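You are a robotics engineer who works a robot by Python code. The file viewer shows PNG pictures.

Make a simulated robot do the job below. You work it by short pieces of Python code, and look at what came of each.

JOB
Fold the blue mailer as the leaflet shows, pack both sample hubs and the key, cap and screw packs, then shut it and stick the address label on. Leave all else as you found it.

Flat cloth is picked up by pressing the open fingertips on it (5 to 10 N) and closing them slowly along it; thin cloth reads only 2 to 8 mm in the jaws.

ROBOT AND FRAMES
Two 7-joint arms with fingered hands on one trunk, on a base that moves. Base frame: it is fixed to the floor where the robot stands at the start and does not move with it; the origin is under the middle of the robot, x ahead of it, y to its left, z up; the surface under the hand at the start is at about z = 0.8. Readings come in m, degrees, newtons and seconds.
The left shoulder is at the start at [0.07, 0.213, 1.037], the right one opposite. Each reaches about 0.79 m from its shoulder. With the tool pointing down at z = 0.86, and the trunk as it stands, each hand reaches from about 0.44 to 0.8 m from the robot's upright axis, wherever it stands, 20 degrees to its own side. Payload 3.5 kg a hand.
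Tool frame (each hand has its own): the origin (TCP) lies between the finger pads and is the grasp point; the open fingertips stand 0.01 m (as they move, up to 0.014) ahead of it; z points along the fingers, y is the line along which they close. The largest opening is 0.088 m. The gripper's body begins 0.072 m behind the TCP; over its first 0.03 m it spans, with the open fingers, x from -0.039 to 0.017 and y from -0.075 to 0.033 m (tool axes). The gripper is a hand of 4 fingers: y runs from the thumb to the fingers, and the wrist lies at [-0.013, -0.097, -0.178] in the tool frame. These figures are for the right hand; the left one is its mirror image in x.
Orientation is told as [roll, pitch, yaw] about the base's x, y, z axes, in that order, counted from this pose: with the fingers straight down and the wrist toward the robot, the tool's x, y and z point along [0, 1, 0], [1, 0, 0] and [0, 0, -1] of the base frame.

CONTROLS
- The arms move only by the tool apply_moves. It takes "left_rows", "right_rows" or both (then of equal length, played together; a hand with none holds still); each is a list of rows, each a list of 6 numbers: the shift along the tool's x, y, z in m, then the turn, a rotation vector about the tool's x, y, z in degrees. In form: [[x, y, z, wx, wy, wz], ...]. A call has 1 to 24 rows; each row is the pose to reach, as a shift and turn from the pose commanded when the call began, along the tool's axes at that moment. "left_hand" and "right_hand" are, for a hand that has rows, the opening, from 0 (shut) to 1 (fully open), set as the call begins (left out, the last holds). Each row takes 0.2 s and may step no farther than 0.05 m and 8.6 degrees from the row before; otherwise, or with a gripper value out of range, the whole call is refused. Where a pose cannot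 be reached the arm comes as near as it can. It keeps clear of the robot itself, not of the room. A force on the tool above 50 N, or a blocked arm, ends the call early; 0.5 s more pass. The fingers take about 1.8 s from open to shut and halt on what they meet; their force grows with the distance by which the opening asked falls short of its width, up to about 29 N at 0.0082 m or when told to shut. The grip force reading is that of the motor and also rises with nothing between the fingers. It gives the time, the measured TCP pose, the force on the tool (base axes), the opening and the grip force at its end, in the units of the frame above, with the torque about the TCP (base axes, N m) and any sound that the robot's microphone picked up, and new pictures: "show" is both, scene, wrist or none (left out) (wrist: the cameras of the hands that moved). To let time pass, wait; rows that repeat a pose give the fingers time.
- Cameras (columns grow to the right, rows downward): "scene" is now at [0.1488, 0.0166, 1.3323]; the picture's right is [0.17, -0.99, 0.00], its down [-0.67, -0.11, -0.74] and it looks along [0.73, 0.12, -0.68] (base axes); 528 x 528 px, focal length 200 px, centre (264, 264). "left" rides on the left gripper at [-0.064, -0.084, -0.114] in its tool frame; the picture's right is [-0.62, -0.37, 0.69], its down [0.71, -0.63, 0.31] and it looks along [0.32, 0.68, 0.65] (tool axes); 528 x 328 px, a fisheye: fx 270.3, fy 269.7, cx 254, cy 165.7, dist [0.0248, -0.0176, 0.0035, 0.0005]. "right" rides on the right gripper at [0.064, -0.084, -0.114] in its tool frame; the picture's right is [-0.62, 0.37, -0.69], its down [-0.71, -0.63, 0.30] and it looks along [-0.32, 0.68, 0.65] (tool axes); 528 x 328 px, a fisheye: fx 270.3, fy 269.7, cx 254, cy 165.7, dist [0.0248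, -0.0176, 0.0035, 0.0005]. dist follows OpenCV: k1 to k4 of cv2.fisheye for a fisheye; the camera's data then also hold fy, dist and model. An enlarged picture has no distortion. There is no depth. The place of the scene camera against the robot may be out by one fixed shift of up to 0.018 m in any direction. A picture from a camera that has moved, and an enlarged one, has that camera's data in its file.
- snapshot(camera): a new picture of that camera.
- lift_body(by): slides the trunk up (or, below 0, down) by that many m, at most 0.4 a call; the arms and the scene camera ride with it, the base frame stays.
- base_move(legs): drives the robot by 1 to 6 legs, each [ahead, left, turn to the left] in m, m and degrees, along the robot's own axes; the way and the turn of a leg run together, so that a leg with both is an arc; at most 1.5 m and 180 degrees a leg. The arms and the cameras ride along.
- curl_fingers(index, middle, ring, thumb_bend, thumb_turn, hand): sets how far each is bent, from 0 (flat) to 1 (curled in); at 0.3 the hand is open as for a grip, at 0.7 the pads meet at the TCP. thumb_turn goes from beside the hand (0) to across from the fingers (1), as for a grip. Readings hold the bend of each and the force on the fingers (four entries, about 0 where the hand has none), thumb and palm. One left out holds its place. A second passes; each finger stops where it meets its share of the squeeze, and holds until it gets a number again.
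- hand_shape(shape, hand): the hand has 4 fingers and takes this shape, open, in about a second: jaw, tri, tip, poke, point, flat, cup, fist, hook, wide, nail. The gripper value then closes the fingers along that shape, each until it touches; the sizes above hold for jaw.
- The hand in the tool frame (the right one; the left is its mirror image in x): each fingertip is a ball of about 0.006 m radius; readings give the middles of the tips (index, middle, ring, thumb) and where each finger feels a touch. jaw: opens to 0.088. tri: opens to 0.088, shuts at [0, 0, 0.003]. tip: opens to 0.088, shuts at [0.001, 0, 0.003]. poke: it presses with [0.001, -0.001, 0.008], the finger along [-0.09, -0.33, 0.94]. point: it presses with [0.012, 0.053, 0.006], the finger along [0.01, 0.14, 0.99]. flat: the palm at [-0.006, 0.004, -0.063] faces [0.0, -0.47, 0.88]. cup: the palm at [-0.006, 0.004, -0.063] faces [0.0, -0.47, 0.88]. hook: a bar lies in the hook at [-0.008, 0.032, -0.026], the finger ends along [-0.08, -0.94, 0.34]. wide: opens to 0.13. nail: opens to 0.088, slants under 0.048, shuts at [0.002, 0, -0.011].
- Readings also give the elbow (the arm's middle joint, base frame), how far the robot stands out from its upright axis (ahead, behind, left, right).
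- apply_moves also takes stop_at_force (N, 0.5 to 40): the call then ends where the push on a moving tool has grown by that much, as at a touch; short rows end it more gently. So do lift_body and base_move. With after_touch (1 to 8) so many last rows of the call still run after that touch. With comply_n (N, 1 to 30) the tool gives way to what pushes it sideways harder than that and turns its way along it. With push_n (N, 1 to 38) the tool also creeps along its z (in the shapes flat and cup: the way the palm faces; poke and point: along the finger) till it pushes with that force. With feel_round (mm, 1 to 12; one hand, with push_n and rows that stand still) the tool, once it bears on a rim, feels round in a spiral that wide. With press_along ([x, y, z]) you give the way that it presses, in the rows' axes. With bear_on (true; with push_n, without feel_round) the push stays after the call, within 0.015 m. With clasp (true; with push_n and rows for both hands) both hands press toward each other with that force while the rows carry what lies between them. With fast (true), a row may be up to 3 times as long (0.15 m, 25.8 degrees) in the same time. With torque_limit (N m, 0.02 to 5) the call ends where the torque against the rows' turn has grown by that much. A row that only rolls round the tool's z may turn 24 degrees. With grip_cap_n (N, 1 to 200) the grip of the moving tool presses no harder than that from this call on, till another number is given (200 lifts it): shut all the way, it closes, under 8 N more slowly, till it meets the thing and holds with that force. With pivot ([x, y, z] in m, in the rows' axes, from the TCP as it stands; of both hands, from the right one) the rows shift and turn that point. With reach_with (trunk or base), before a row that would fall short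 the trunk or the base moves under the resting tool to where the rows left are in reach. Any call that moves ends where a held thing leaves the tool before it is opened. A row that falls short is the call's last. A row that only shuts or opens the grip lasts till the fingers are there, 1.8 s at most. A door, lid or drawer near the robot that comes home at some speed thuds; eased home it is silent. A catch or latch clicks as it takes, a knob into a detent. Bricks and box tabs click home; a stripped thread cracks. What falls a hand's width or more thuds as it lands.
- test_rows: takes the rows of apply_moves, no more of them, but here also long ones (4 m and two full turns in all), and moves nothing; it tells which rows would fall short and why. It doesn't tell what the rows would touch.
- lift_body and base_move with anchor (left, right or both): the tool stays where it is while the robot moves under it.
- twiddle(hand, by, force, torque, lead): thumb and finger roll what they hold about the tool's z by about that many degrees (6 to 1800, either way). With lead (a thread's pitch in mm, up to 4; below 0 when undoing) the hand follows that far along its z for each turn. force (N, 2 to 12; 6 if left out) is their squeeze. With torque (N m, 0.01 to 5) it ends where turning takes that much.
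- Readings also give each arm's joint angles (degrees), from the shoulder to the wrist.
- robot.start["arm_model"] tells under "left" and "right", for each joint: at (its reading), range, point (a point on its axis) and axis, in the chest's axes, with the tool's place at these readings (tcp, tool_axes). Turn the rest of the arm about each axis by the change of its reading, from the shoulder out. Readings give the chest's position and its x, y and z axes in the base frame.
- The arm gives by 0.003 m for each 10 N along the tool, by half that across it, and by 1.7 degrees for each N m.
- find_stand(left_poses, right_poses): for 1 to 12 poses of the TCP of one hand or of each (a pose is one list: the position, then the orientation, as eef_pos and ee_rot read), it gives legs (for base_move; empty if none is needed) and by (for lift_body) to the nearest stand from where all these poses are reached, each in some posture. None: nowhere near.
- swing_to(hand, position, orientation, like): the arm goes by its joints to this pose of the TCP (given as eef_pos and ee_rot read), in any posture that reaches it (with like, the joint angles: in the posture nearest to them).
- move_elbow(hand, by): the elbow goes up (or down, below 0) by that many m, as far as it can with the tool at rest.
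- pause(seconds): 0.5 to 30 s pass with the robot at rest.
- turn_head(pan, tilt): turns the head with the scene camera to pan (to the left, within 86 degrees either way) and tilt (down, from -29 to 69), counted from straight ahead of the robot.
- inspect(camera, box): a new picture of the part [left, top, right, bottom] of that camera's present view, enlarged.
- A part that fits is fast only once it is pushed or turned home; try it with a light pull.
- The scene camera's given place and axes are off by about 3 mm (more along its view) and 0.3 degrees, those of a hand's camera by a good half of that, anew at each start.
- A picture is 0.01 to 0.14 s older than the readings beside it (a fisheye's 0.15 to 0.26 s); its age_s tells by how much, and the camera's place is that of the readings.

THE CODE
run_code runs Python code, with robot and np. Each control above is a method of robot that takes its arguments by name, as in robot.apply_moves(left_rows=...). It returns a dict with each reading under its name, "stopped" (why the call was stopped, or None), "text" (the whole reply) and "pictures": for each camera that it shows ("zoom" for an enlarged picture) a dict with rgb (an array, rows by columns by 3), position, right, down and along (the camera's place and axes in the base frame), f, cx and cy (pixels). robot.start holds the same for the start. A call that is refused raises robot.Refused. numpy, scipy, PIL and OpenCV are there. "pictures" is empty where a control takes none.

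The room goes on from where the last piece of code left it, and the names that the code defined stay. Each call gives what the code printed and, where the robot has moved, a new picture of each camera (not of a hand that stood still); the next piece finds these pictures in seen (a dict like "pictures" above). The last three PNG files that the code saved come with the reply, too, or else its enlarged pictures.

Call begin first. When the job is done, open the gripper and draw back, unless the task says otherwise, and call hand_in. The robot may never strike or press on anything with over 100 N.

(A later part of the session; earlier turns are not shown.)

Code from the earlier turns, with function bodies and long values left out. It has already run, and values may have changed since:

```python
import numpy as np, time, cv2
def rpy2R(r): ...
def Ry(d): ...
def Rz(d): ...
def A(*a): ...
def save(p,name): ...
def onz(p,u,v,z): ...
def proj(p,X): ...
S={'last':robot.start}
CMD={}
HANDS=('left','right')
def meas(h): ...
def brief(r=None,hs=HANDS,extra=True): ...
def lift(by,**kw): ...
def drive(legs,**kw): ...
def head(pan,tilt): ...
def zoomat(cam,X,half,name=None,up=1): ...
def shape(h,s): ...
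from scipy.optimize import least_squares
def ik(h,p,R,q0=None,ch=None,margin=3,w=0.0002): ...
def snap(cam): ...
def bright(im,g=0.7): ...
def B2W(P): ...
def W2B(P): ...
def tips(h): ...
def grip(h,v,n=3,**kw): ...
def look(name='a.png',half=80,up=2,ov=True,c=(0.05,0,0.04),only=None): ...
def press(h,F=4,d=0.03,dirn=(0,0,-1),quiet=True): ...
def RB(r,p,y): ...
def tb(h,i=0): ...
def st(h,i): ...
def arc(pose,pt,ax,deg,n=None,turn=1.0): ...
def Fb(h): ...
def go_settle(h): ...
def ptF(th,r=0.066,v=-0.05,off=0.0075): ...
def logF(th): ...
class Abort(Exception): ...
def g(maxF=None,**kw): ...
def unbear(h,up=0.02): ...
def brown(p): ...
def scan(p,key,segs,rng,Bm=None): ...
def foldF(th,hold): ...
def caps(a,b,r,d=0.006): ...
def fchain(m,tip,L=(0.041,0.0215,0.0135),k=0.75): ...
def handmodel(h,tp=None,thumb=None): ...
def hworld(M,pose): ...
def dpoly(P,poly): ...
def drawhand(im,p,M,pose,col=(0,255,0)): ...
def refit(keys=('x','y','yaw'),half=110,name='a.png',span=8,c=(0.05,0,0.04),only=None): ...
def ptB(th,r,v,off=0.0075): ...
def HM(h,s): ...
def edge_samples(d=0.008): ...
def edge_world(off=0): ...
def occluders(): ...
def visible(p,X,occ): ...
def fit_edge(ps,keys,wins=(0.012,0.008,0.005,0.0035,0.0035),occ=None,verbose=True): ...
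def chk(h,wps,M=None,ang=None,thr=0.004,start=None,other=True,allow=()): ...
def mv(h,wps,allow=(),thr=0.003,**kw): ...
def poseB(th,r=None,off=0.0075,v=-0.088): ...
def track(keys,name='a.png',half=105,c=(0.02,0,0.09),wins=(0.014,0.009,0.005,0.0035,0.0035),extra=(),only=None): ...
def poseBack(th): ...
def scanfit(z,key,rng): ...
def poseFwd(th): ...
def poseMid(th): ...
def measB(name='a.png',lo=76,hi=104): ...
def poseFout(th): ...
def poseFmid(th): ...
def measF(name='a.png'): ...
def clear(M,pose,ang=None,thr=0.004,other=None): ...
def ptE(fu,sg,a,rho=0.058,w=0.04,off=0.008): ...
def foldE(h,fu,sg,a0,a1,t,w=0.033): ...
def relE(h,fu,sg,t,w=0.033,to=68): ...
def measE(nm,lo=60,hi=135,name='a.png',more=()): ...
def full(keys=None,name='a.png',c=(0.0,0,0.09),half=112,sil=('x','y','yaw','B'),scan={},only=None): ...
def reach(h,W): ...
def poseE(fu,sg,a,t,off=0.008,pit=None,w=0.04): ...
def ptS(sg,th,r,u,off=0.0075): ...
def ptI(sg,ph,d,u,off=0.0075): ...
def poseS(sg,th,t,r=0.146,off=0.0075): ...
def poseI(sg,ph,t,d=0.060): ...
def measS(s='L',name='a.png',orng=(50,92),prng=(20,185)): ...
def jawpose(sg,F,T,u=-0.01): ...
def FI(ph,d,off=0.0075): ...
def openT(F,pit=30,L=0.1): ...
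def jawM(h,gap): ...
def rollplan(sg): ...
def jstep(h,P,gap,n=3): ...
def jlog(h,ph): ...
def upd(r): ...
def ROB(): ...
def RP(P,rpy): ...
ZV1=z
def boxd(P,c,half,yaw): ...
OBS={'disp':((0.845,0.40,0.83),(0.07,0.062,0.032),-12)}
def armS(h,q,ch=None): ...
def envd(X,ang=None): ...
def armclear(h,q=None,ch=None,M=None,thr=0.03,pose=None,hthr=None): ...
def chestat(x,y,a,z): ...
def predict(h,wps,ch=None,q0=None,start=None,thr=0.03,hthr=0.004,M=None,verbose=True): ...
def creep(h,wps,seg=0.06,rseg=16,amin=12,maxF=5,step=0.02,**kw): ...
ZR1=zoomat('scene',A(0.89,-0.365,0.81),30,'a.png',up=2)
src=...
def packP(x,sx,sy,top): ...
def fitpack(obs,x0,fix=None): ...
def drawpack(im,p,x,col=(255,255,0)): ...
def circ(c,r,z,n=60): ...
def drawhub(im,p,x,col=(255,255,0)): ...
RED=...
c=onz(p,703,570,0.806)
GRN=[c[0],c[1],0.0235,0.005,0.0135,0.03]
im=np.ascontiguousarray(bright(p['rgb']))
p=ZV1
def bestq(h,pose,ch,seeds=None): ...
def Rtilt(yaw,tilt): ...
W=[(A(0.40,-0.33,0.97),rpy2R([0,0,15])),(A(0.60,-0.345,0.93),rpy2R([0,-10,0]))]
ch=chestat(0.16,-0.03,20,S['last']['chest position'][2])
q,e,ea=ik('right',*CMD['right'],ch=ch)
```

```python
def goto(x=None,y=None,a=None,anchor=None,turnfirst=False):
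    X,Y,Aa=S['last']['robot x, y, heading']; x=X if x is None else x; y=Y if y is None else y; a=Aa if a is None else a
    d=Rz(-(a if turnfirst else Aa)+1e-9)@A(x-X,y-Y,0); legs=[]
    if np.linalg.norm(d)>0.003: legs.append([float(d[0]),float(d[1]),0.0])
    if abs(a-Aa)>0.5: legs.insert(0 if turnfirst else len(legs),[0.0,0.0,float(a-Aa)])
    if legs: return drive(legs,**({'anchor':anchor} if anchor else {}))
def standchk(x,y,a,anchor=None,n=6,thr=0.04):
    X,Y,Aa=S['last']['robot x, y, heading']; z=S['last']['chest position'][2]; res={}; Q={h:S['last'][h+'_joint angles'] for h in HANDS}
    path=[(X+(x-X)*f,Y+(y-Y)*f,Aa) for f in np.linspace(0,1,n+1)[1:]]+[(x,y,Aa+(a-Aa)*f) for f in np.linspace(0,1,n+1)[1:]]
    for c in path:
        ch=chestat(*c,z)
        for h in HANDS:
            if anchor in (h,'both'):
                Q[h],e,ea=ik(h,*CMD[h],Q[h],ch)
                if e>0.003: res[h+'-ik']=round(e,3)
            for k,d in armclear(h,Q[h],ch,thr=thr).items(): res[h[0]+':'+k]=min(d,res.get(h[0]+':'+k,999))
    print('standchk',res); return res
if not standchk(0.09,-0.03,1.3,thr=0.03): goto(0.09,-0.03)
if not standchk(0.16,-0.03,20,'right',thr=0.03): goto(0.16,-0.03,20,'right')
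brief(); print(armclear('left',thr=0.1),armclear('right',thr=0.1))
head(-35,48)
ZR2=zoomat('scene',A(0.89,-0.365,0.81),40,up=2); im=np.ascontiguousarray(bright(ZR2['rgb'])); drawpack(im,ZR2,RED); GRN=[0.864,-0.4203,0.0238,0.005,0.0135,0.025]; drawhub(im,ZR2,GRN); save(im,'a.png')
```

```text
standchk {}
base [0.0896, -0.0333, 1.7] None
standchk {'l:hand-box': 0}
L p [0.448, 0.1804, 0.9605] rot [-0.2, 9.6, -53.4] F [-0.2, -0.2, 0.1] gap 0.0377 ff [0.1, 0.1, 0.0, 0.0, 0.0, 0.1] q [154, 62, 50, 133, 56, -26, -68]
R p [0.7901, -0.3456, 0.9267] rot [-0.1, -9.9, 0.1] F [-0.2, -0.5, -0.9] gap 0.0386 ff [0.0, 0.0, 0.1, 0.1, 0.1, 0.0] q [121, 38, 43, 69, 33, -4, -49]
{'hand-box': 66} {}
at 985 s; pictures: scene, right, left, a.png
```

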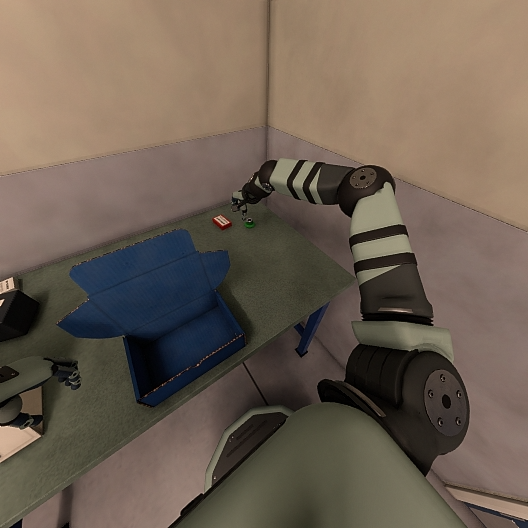

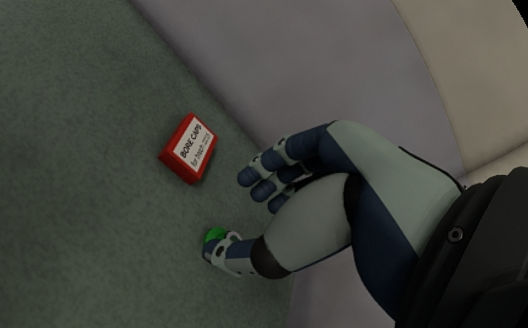

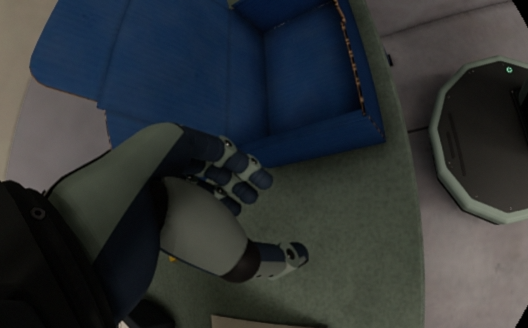

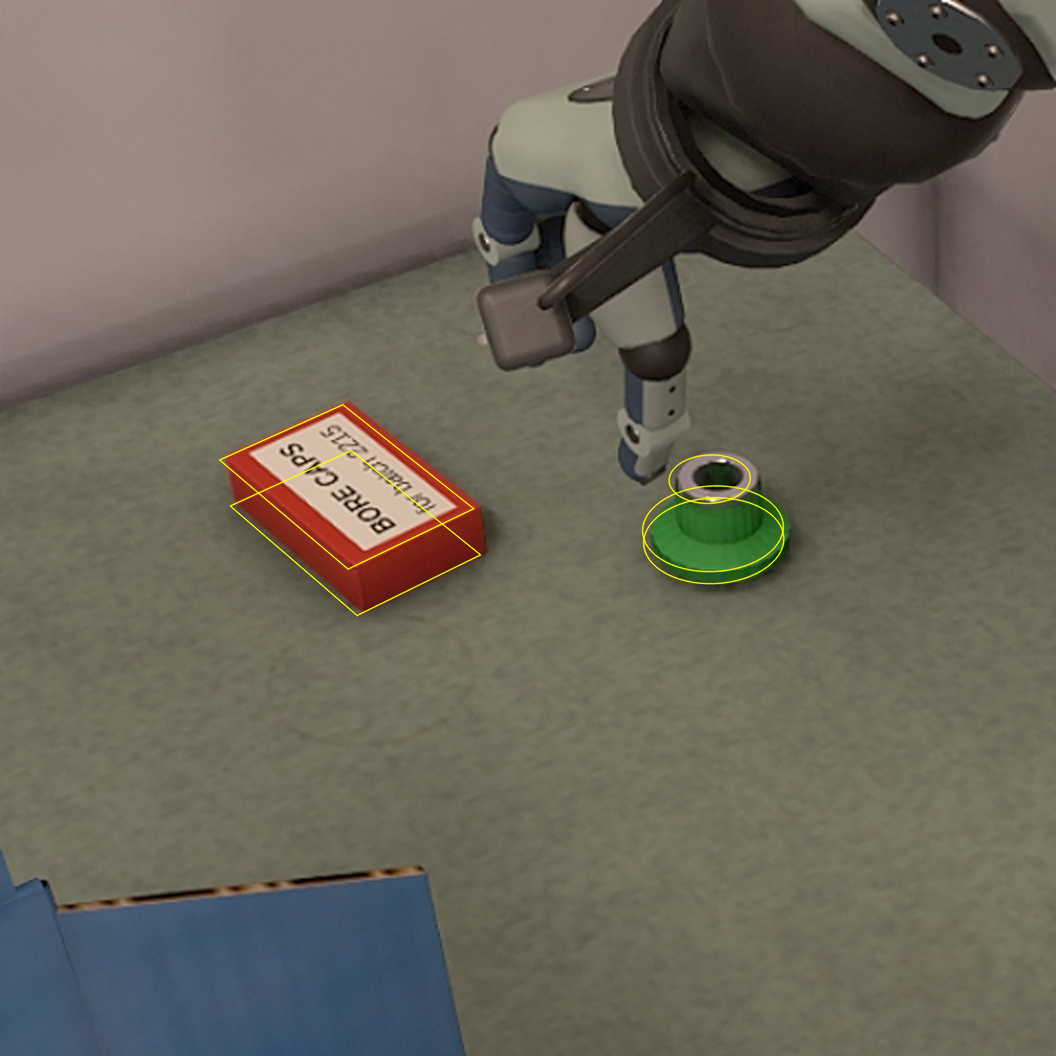

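```python
if not standchk(0.09,-0.033,20,'right',thr=0.03): goto(None,None,20,'right')
if not standchk(0.155,-0.03,20,'right',thr=0.03): goto(0.155,-0.03,None,'right')
shape('right','wide'); grip('right',0.82,3,grip_cap_n=12); brief(hs=('right',)); print(S['last']['right_fingertips'])
Rg=rpy2R([0,-3,RED[2]])
creep('right',[(A(RED[0]-0.02,RED[1],0.885),Rg)])
pw=snap('right'); zw=zoomat('right',A(RED[0],RED[1],0.81),110,up=2); im=np.ascontiguousarray(bright(zw['rgb'])); drawpack(im,zw,RED); save(im,'a.png')
```

```text
standchk {}
base [0.0924, -0.0339, 19.7] None
standchk {}
base [0.1493, -0.0309, 19.7] None
R p [0.7902, -0.3464, 0.9275] rot [-0.2, -9.7, 0.1] F [0.1, -0.2, -0.2] gap 0.1061 ff [0.1, 0.0, 0.0, 0.0, 0.0, 0.0] q [162, 86, 31, 100, 62, 18, -63]
[[0.0051, 0.0594, -0.0022], [-0.0083, 0.0587, -0.0022], [-0.0233, 0.06, -0.0055], [0.0009, -0.0596, -0.003]]
right at [0.9187, -0.3185, 0.8837] [0.1, -2.7, 8.2] q [120  51  34  54  32 -19 -60] {}
at 997 s; pictures: scene, right, left, a.png
```

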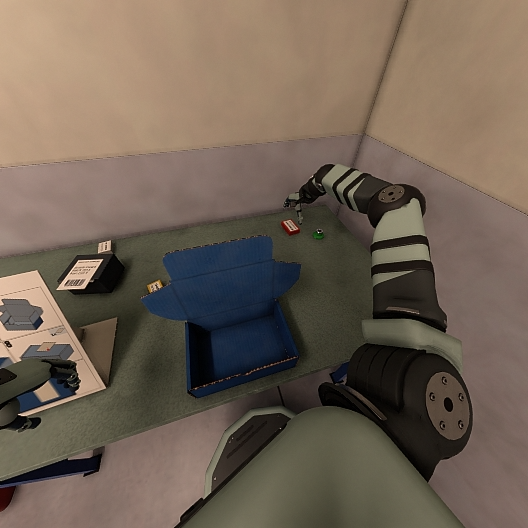

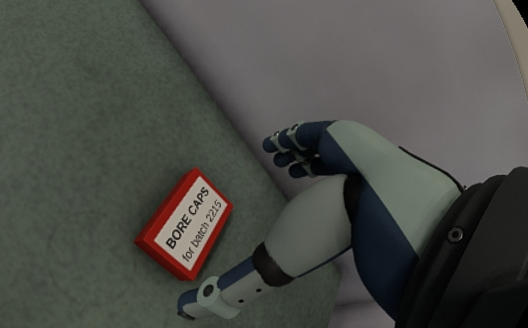

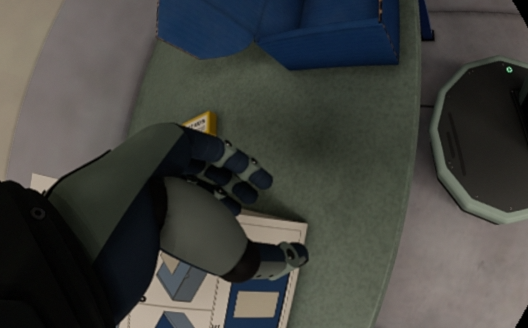

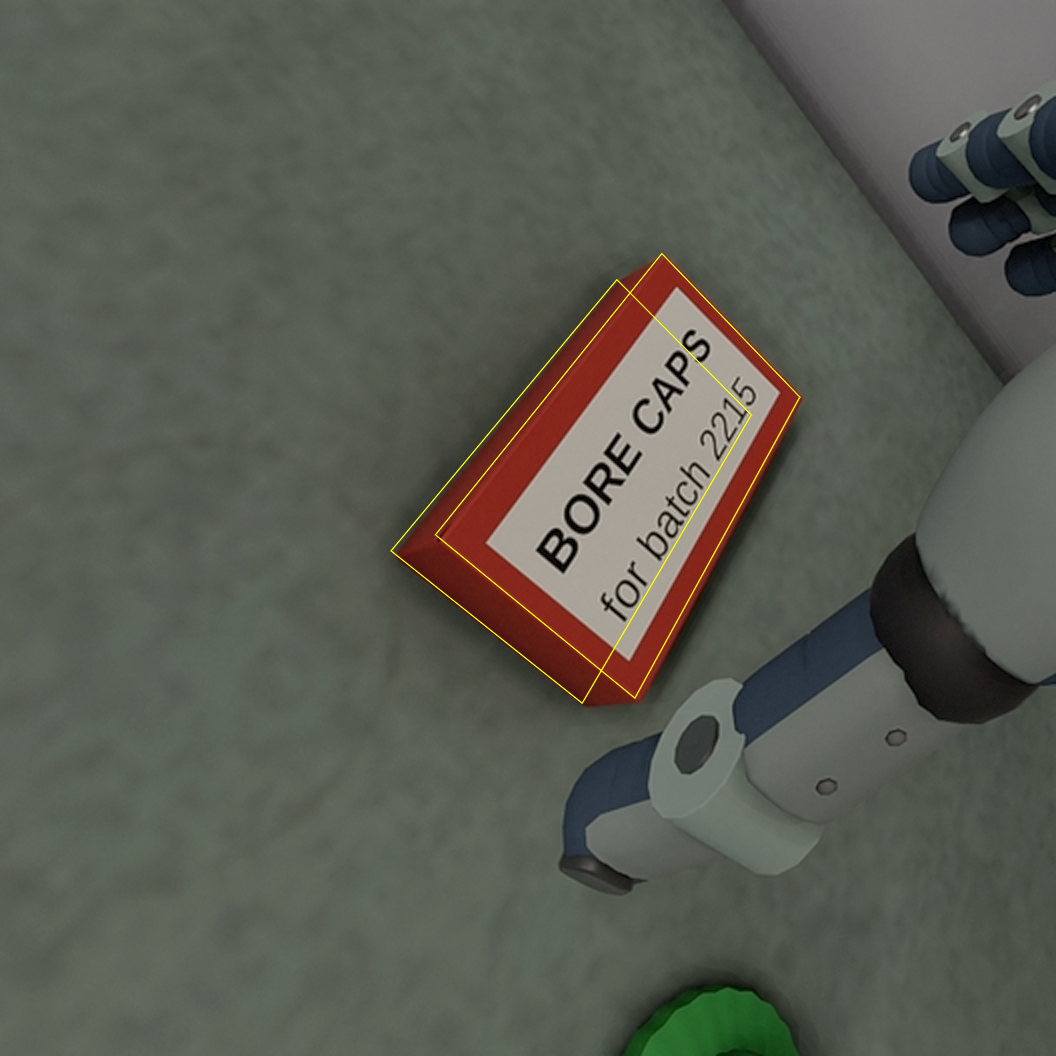

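```python
Rg=rpy2R([0,-0.5,RED[2]-0.5]); Pg=A(RED[0],RED[1],0.8115)+Rg@A(0.004,0,0)
print(reach('right',[(Pg+A(0,0,0.04),Rg),(Pg,Rg)]))
g(right=[(Pg+A(0,0,0.04),Rg)],step=0.02,maxF=4); g(right=[(Pg,Rg)],step=0.008,hold=2,maxF=4); print(tips('right').round(4))
r=grip('right',0,6,grip_cap_n=12); brief(r,('right',)); print(tips('right').round(4))
g(right=[(Pg+A(0,0,0.03),Rg)],step=0.008,hold=2,quiet=False)
zw=zoomat('right',CMD['right'][0],110,'a.png',up=2)
```

```text
True
[[ 0.9952 -0.3029  0.815 ]
 [ 0.9963 -0.3163  0.815 ]
 [ 0.9995 -0.331   0.8182]
 [ 0.8778 -0.3228  0.8146]]
R p [0.9369, -0.3158, 0.8126] rot [0.2, -0.6, 7.6] F [0.2, 0.2, 0.0] gap 0.0735 ff [7.4, 4.0, 2.4, 0.0, 13.8, 0.0] q [103, 44, 36, 40, 24, -24, -55]
[[ 0.9769 -0.3051  0.81  ]
 [ 0.9794 -0.3195  0.8096]
 [ 0.9801 -0.333   0.8136]
 [ 0.8887 -0.3218  0.8104]]
R p [0.9366, -0.3152, 0.841] rot [0.2, -0.5, 7.5] F [0.3, -0.4, -0.3] gap 0.0735 ff [7.4, 4.1, 2.4, 0.0, 13.8, 0.0] q [107, 44, 34, 40, 26, -26, -56]
at 1003 s; pictures: scene, right, a.png
```

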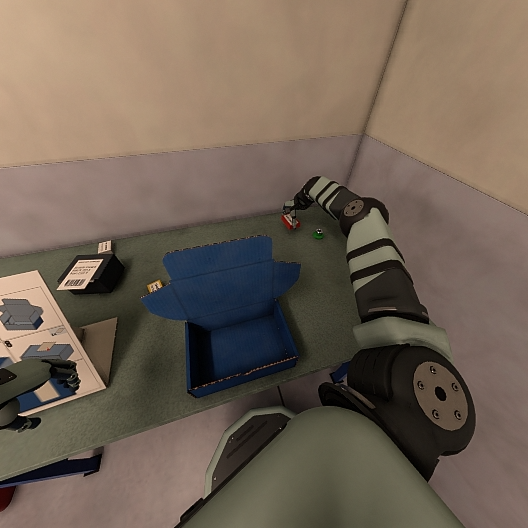

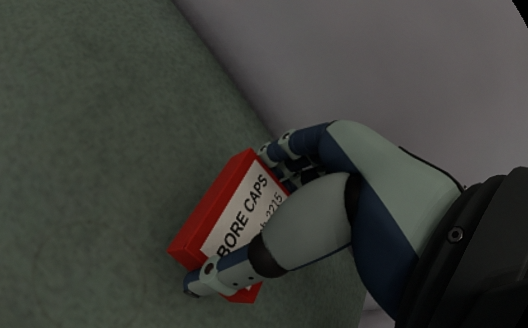

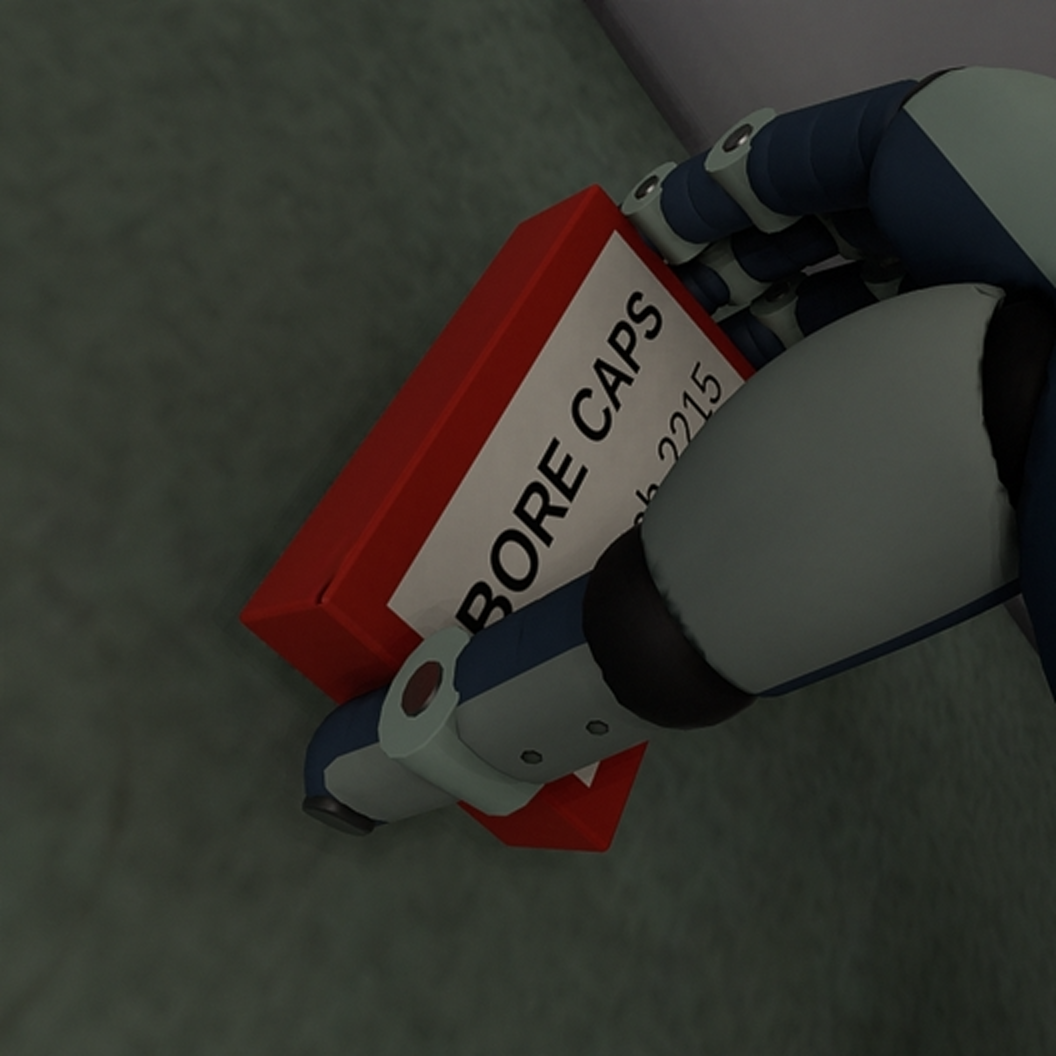

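```python
creep('right',[(A(0.90,-0.34,0.93),rpy2R([0,-3,5]))])
if not standchk(-0.09,-0.02,19.7,thr=0.03): goto(-0.09,-0.02)
head(-22,52)
z=full(('x','y','yaw','lid'),sil=('x','y','yaw'),name='a.png')
Rp=RB(0,0,0)
def inbox(u,v,w,R,off=(0,0,0)): return (B2W([u,v,w])+R@np.array(off,float),R)
W=[(A(0.47,-0.33,0.94),rpy2R([0,0,20])),inbox(-0.02,-0.068,0.125,Rp,(0.004,0,0)),inbox(-0.006,-0.068,0.09,Rp,(0.004,0,0)),inbox(-0.006,-0.068,0.02,Rp,(0.004,0,0))]
predict('right',W); print(chk('right',W,thr=0.01)); print(reach('right',W)); brief(hs=('right',))
```

```text
right at [0.9007, -0.3384, 0.9305] [0.2, -2.7, 4.9] q [129  53  33  58  40 -18 -62] {}
standchk {}
base [-0.0864, -0.0175, 20.2] None
{'x': 0.4807, 'y': -0.0188, 'yaw': 0.6364} {'F': 90.0, 'B': 90.0, 'wR': 0.0, 'lid': -4.2, 'wL': 0.0, 'T': 0.0, 'eFR': 90.0, 'eBR': 90.0, 'eFL': 90.0, 'eBL': 90.0, 'oL': 90.0, 'sL': 90.0, 'iL': 90.0, 'oR': 90.0, 'sR': 90.0, 'iR': 90.0}
  med res mm 0.34 n 409
pred right {'hand-box': (3, 0.95)} ikerr 0.0004 q [112  46  61 115  69  29  -5]
{'thumb-F': (3, 0.94), 'index-base': (6, 1.0), 'middle-base': (7, 1.0), 'thumb-base': (8, 1.0), 'index-table': (9, 1.0)}
True
R p [0.6615, -0.3267, 0.9295] rot [0.1, -2.8, 4.9] F [0.4, 0.1, -0.5] gap 0.0732 ff [7.1, 3.5, 2.2, 0.1, 12.9, 0.1] q [129, 54, 32, 59, 40, -17, -62]
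at 1008 s; pictures: scene, right, left, a.png
```

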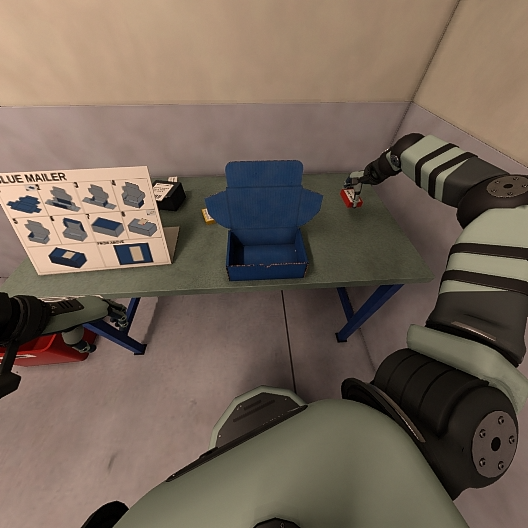

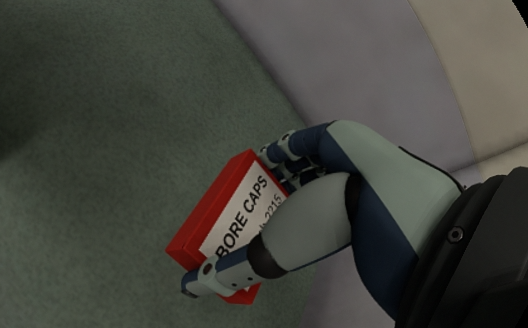

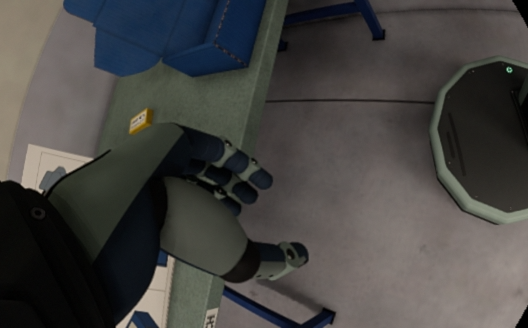

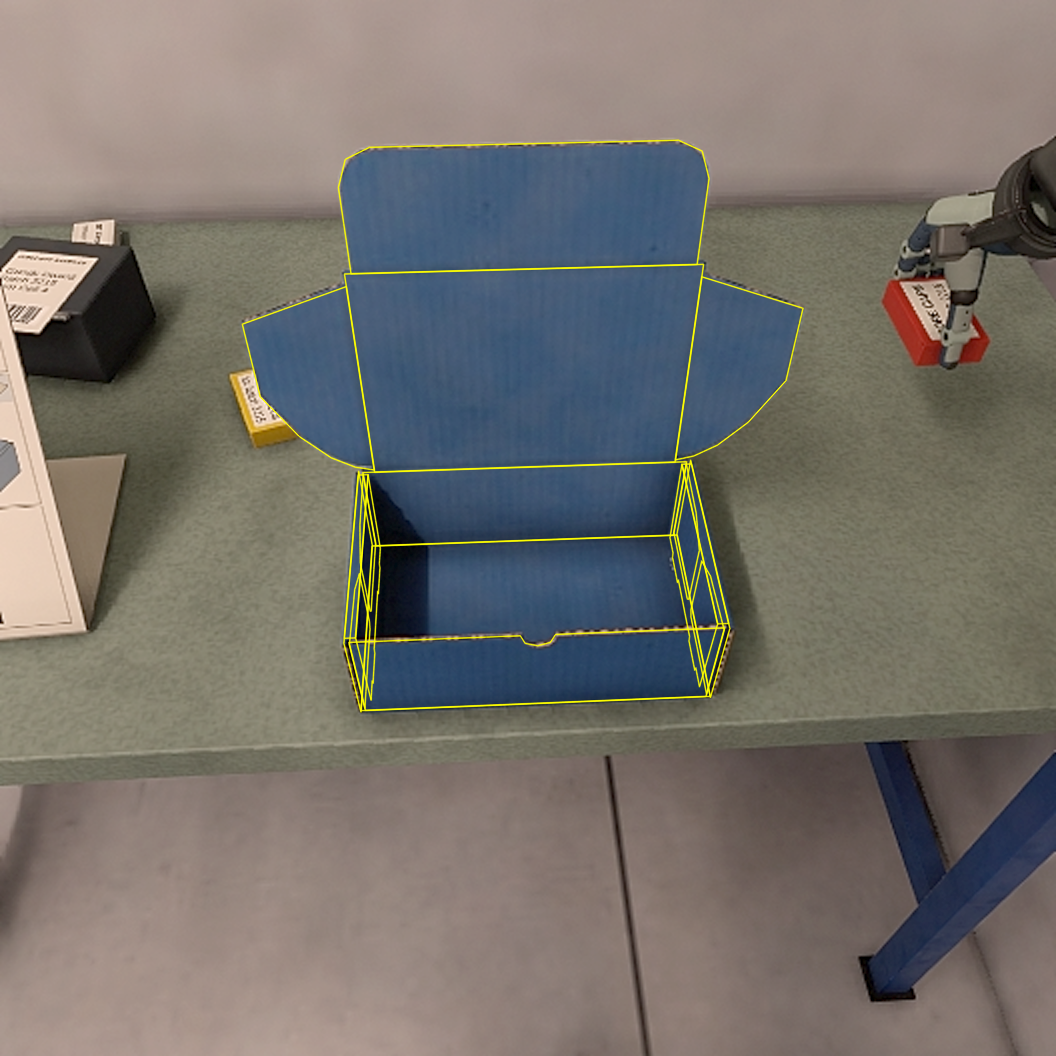

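```python
W=[(A(0.47,-0.33,0.94),rpy2R([0,0,20])),inbox(-0.02,-0.068,0.125,Rp,(0.004,0,0)),inbox(0.001,-0.068,0.10,Rp,(0.004,0,0))]
creep('right',W,seg=0.1,rseg=25)
g(right=[inbox(0.001,-0.068,0.024,Rp,(0.004,0,0))],step=0.012,hold=2,maxF=4); print(W2B(meas('right')[0]))
press('right',2,0.012); print(W2B(meas('right')[0]),Fb('right'))
r=grip('right',0.66,4); brief(r,('right',)); print(np.round([tb('right',i) for i in range(4)],4))
z=look('a.png',half=60,c=(0,0,0.04),ov=False)
```

```text
right at [0.4818, -0.0821, 0.9008] [0.2, 0.3, 0.4] q [133  42  50 116  66  14  -3] {'hand-box': 27}
[ 0.0005 -0.0646  0.0241]
STOPPED stopped in row 6 (right hand): the force on the tool changed by as much as was asked; the commanded pose now lies on the row's line, as far along as the tool got
[ 0.0006 -0.0641  0.0163] [-0.2966  0.3033 -0.1   ]
R p [0.4821, -0.0827, 0.8164] rot [0.1, 0.0, 0.5] F [-0.3, -0.1, 0.4] gap 0.0821 ff [0.0, 0.0, 0.0, 0.0, 0.1, 0.0] q [121, 41, 46, 115, 58, 26, -3]
[[ 0.0486 -0.0588  0.0135]
 [ 0.0494 -0.0732  0.0129]
 [ 0.0491 -0.0873  0.0161]
 [-0.0487 -0.064   0.0149]]
at 1023 s; pictures: scene, right, a.png
```

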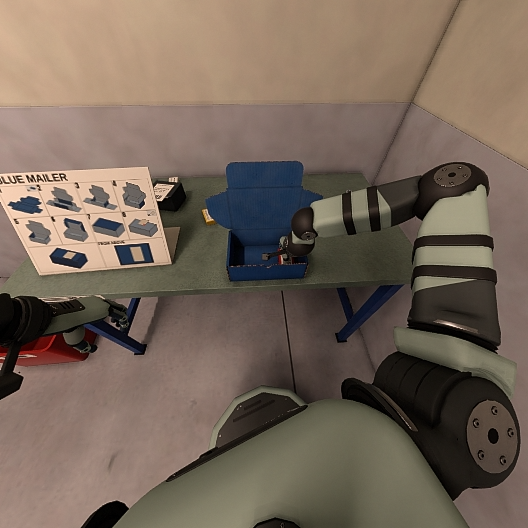

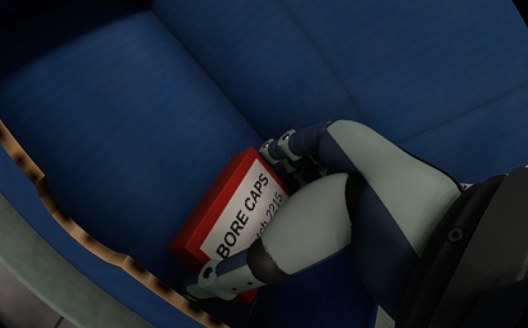

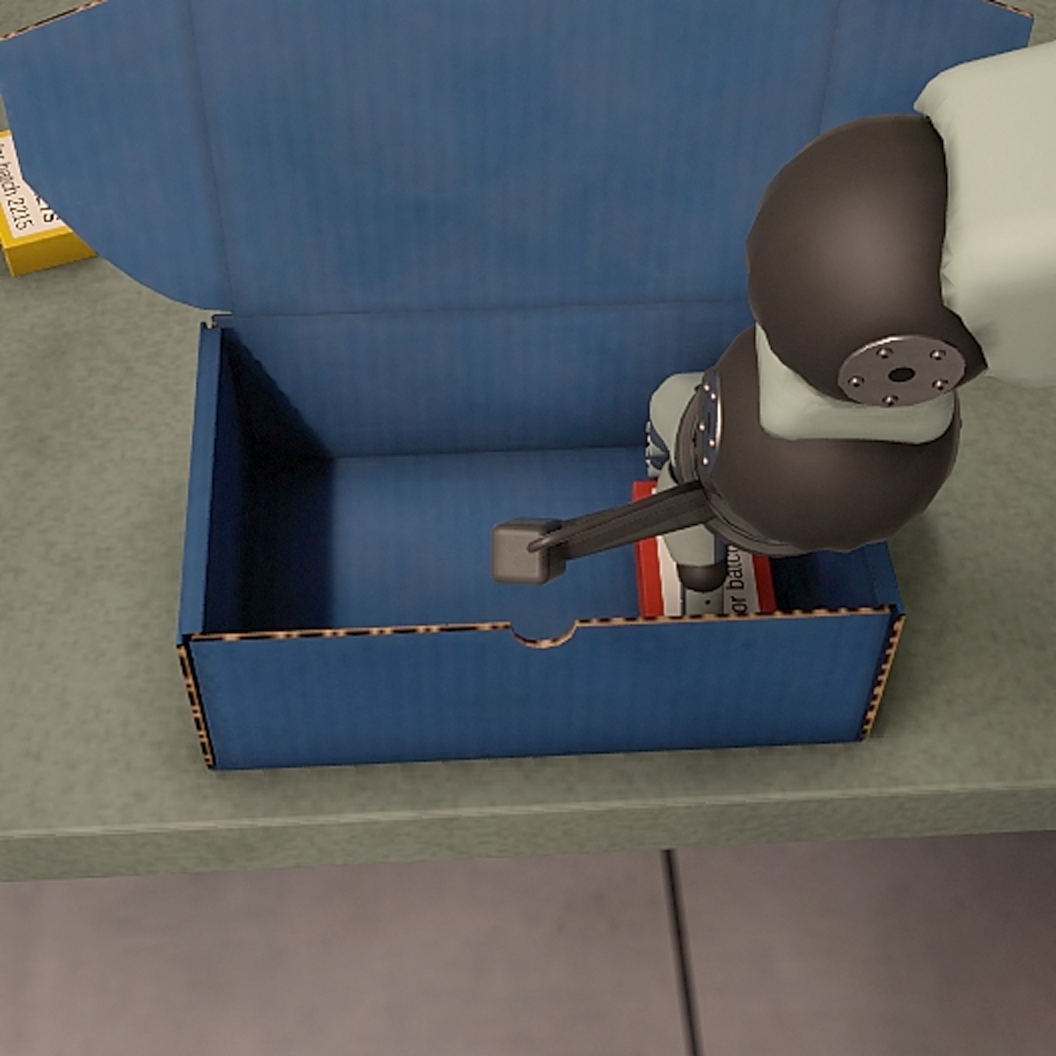

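```python
g(right=[inbox(0.001,-0.068,0.05,Rp,(0.004,0,0))],step=0.008,maxF=4)
creep('right',[inbox(-0.003,-0.068,0.10,Rp,(0.004,0,0)),inbox(-0.02,-0.068,0.125,Rp),(A(0.47,-0.33,0.94),rpy2R([0,0,20]))],seg=0.1,rseg=25)
shape('right','tri'); grip('right',0.6,3); print(S['last']['right_fingertips'])
creep('right',[(A(0.62,-0.39,0.92),rpy2R([0,-3,5]))],seg=0.1)
z=look('b.png',half=60,c=(0,0,0.04),ov=False)
if not standchk(0.13,-0.02,20.2,thr=0.03): goto(0.13,-0.02)
creep('right',[(A(GRN[0]-0.015,GRN[1],0.875),rpy2R([0,-3,0]))])
zw=zoomat('right',A(GRN[0],GRN[1],0.81),80,up=2); im=np.ascontiguousarray(bright(zw['rgb'])); drawhub(im,zw,GRN); save(im,'a.png')
```

```text
right at [0.4704, -0.3305, 0.9384] [0.0, 0.0, 20.2] q [159  94  53 103  85   4 -81] {}
[[0.0063, 0.0323, 0.0046], [-0.0075, 0.032, 0.0031], [-0.0216, -0.0059, -0.0458], [-0.0001, -0.0325, 0.0028]]
right at [0.6184, -0.3888, 0.9191] [-0.1, -2.9, 5.3] q [131  69  46  63  52  -9 -79] {}
standchk {}
base [0.1256, -0.0239, 19.6] None
right at [0.848, -0.4201, 0.8746] [0.0, -3.0, 0.3] q [121  67  45  57  42 -10 -74] {}
at 1040 s; pictures: scene, right, left, b.png, a.png
```

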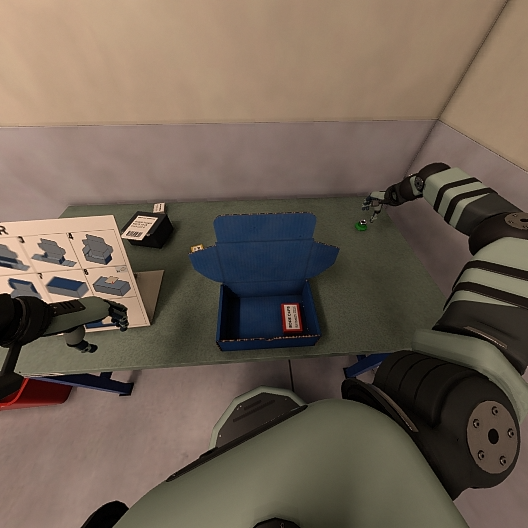

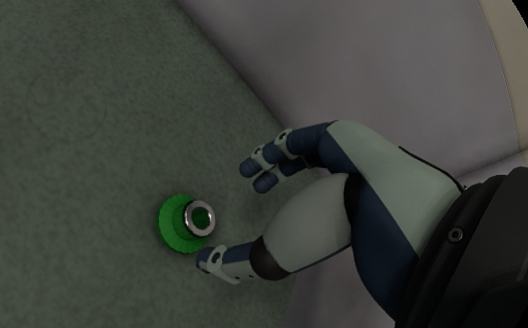

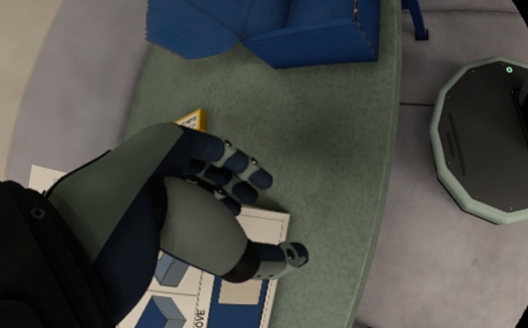

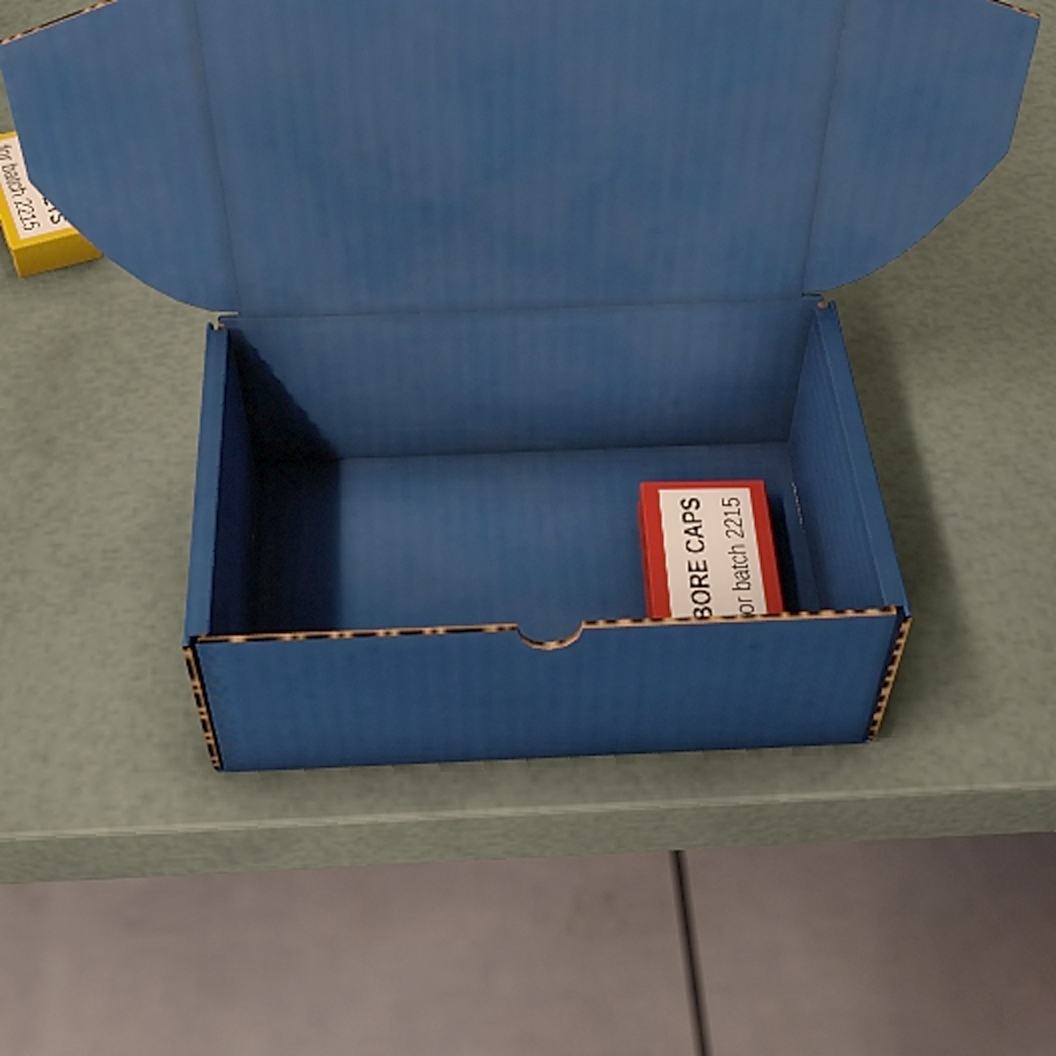

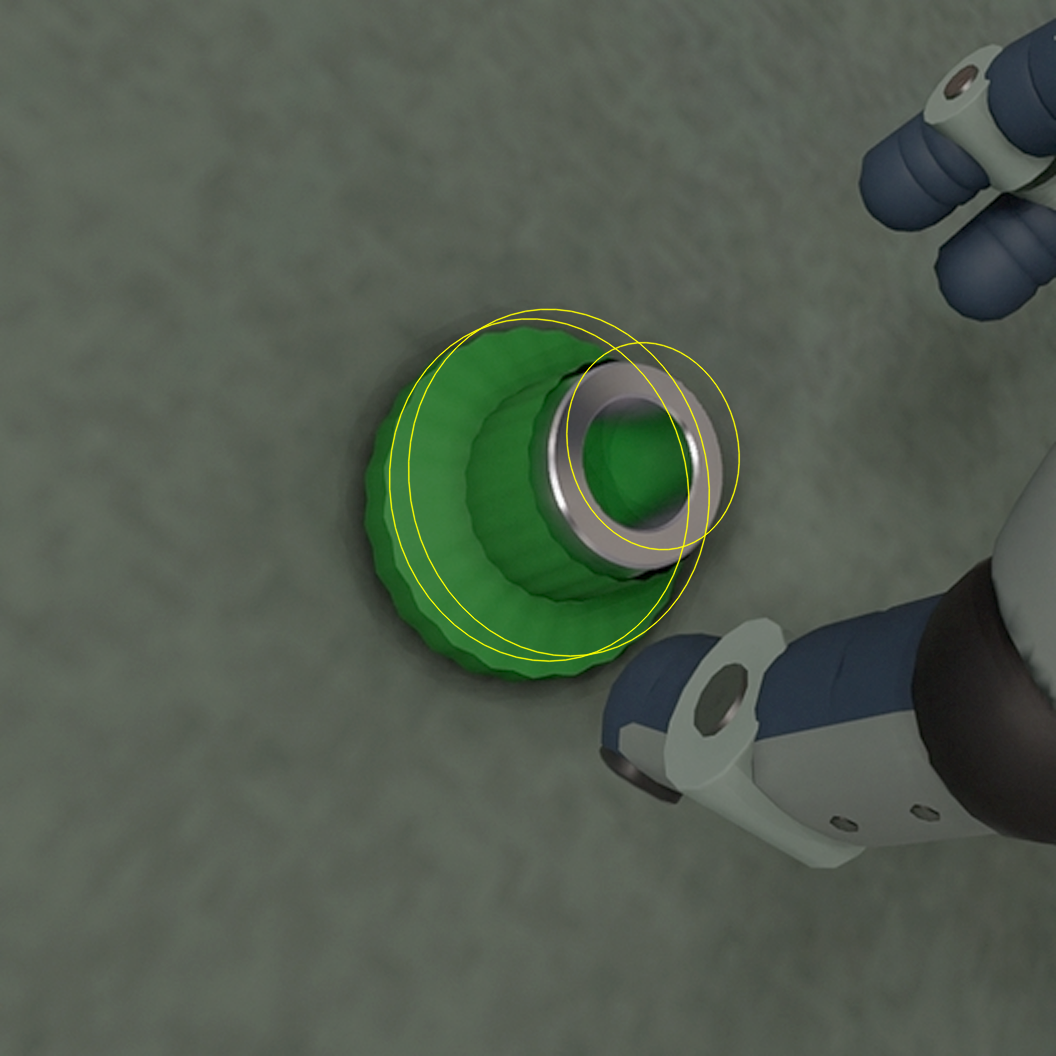

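```python
c=onz(zw,636,465,0.827); print(c)
GRN[0],GRN[1]=c[0]-0.0005,c[1]
Rg=rpy2R([0,0,0]); Pg=A(GRN[0],GRN[1]+0.0005,0.8215)
print(reach('right',[(Pg+A(0,0,0.03),Rg),(Pg,Rg)]))
g(right=[(Pg+A(0,0,0.03),Rg)],step=0.02,maxF=4); g(right=[(Pg,Rg)],step=0.008,hold=2,maxF=4); print(tips('right').round(4))
r=grip('right',0,6,grip_cap_n=12); brief(r,('right',)); print(tips('right').round(4))
g(right=[(Pg+A(0,0,0.03),Rg)],step=0.008,hold=4,quiet=False); print(Fb('right'))
zw=zoomat('right',CMD['right'][0],80,'a.png',up=2)
```

```text
[ 0.8583 -0.4186  0.827 ]
True
[[ 0.8902 -0.4122  0.8181]
 [ 0.8899 -0.426   0.8196]
 [ 0.8519 -0.4404  0.8683]
 [ 0.8254 -0.4188  0.8197]]
R p [0.8577, -0.4188, 0.8226] rot [0.2, -0.2, 0.2] F [-0.1, 1.0, 0.1] gap 0.0189 ff [3.4, 4.4, 0.1, 0.1, 7.8, 0.0] q [108, 62, 45, 48, 34, -16, -69]
[[ 0.8711 -0.4107  0.8194]
 [ 0.8725 -0.426   0.8194]
 [ 0.8536 -0.4399  0.8764]
 [ 0.8387 -0.4185  0.8201]]
R p [0.8584, -0.4187, 0.852] rot [0.2, -0.2, 0.2] F [-0.2, 0.9, -0.5] gap 0.0193 ff [4.6, 6.5, 0.0, 0.1, 11.0, 0.0] q [114, 62, 43, 48, 39, -17, -71]
[-0.0291  0.0803 -1.19  ]
at 1047 s; pictures: scene, right, a.png
```

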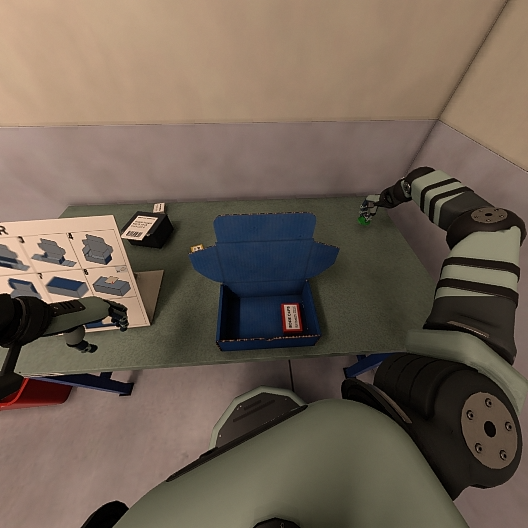

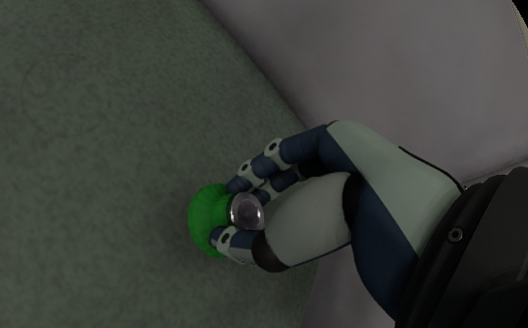

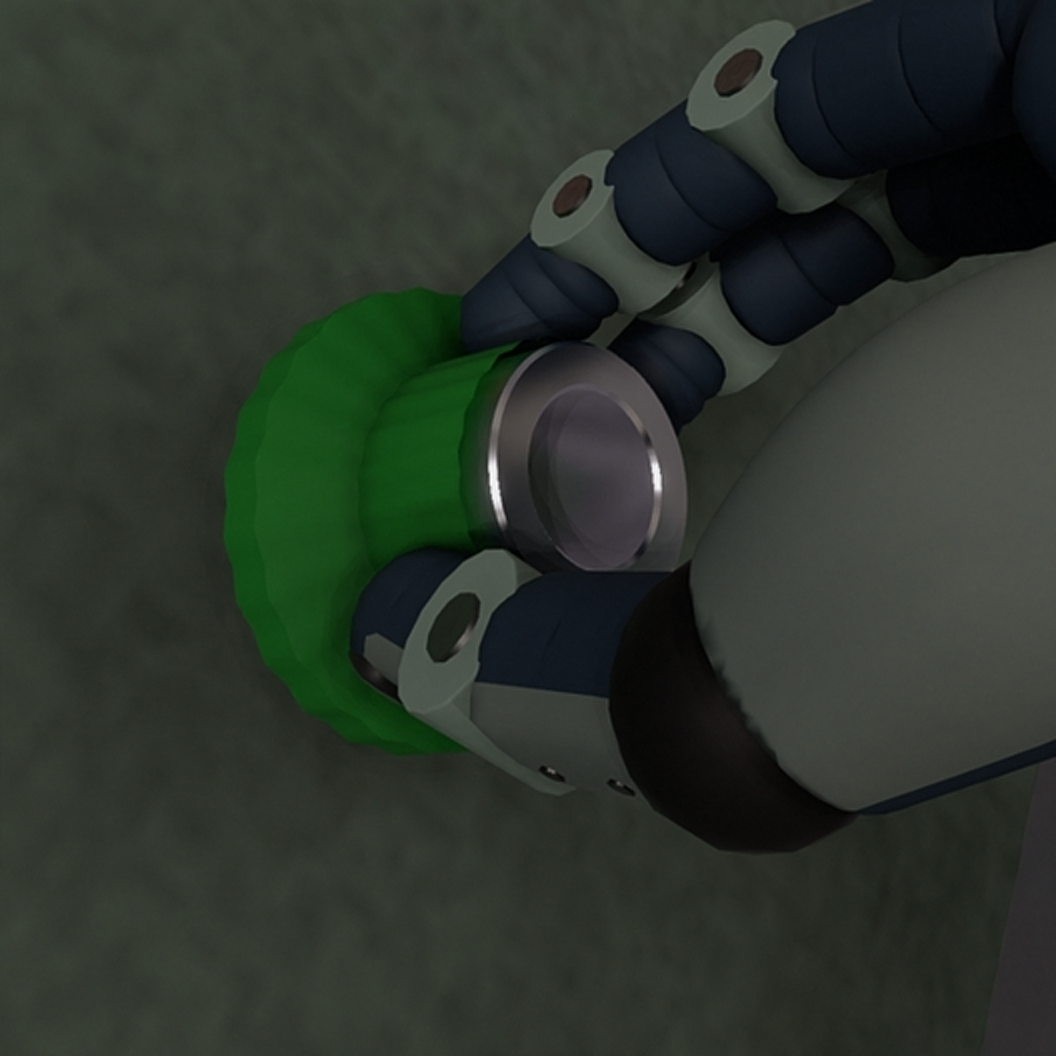

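```python
creep('right',[(A(0.85,-0.37,0.93),rpy2R([0,0,5]))])
if not standchk(-0.09,-0.02,19.7,thr=0.03): goto(-0.09,-0.02)
z=full(('x','y','yaw','lid'),sil=('x','y','yaw'),name=None)
Rp=RB(0,0,15); uv=(-0.026,0.075)
W=[(A(0.47,-0.33,0.94),rpy2R([0,0,20])),inbox(-0.02,-0.05,0.135,Rp),inbox(*uv,0.125,Rp),inbox(*uv,0.034,Rp)]
res,q,e=predict('right',W); c=chk('right',W,thr=0.006); print(c); ok=reach('right',W)
if ok and not res and not c:
    creep('right',W[:3],seg=0.1,rseg=25)
    g(right=[W[3]],step=0.012,hold=2,maxF=4); press('right',2,0.014); print(W2B(meas('right')[0]),Fb('right'))
    r=grip('right',0.42,4); brief(r,('right',))
    g(right=[inbox(*uv,0.06,Rp)],step=0.008,maxF=4); g(right=[W[2],W[1]],step=0.03,maxF=4)
z=look('a.png',half=60,c=(0,0,0.04),ov=False)
```

```text
right at [0.8489, -0.3705, 0.9296] [0.2, 0.0, 5.2] q [129  60  42  56  51 -16 -73] {}
standchk {}
base [-0.0971, -0.0252, 19.8] None
{'x': 0.4816, 'y': -0.0188, 'yaw': 0.6962} {'F': 90.0, 'B': 90.0, 'wR': 0.0, 'lid': -3.9, 'wL': 0.0, 'T': 0.0, 'eFR': 90.0, 'eBR': 90.0, 'eFL': 90.0, 'eBL': 90.0, 'oL': 90.0, 'sL': 90.0, 'iL': 90.0, 'oR': 90.0, 'sR': 90.0, 'iR': 90.0}
  med res mm 0.36 n 408
pred right {} ikerr 0.0002 q [108  26  67 103  66  24 -10]
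{}
right at [0.4516, 0.0572, 0.9252] [-0.1, 0.1, 15.6] q [126  24  61 106  65   9  -6] {}
STOPPED stopped in row 7 (right hand): the force on the tool changed by as much as was asked; the commanded pose now lies on the row's line, as far along as the tool got
[-0.027   0.0755  0.023 ] [-0.3975  0.2048  0.6   ]
R p [0.4533, 0.0557, 0.8224] rot [-0.1, 0.1, 15.6] F [-0.1, 0.4, 0.0] gap 0.0379 ff [0.1, 0.1, 0.1, 0.0, 0.0, 0.0] q [114, 22, 56, 106, 57, 22, -5]
at 1072 s; pictures: scene, right, left, a.png
```

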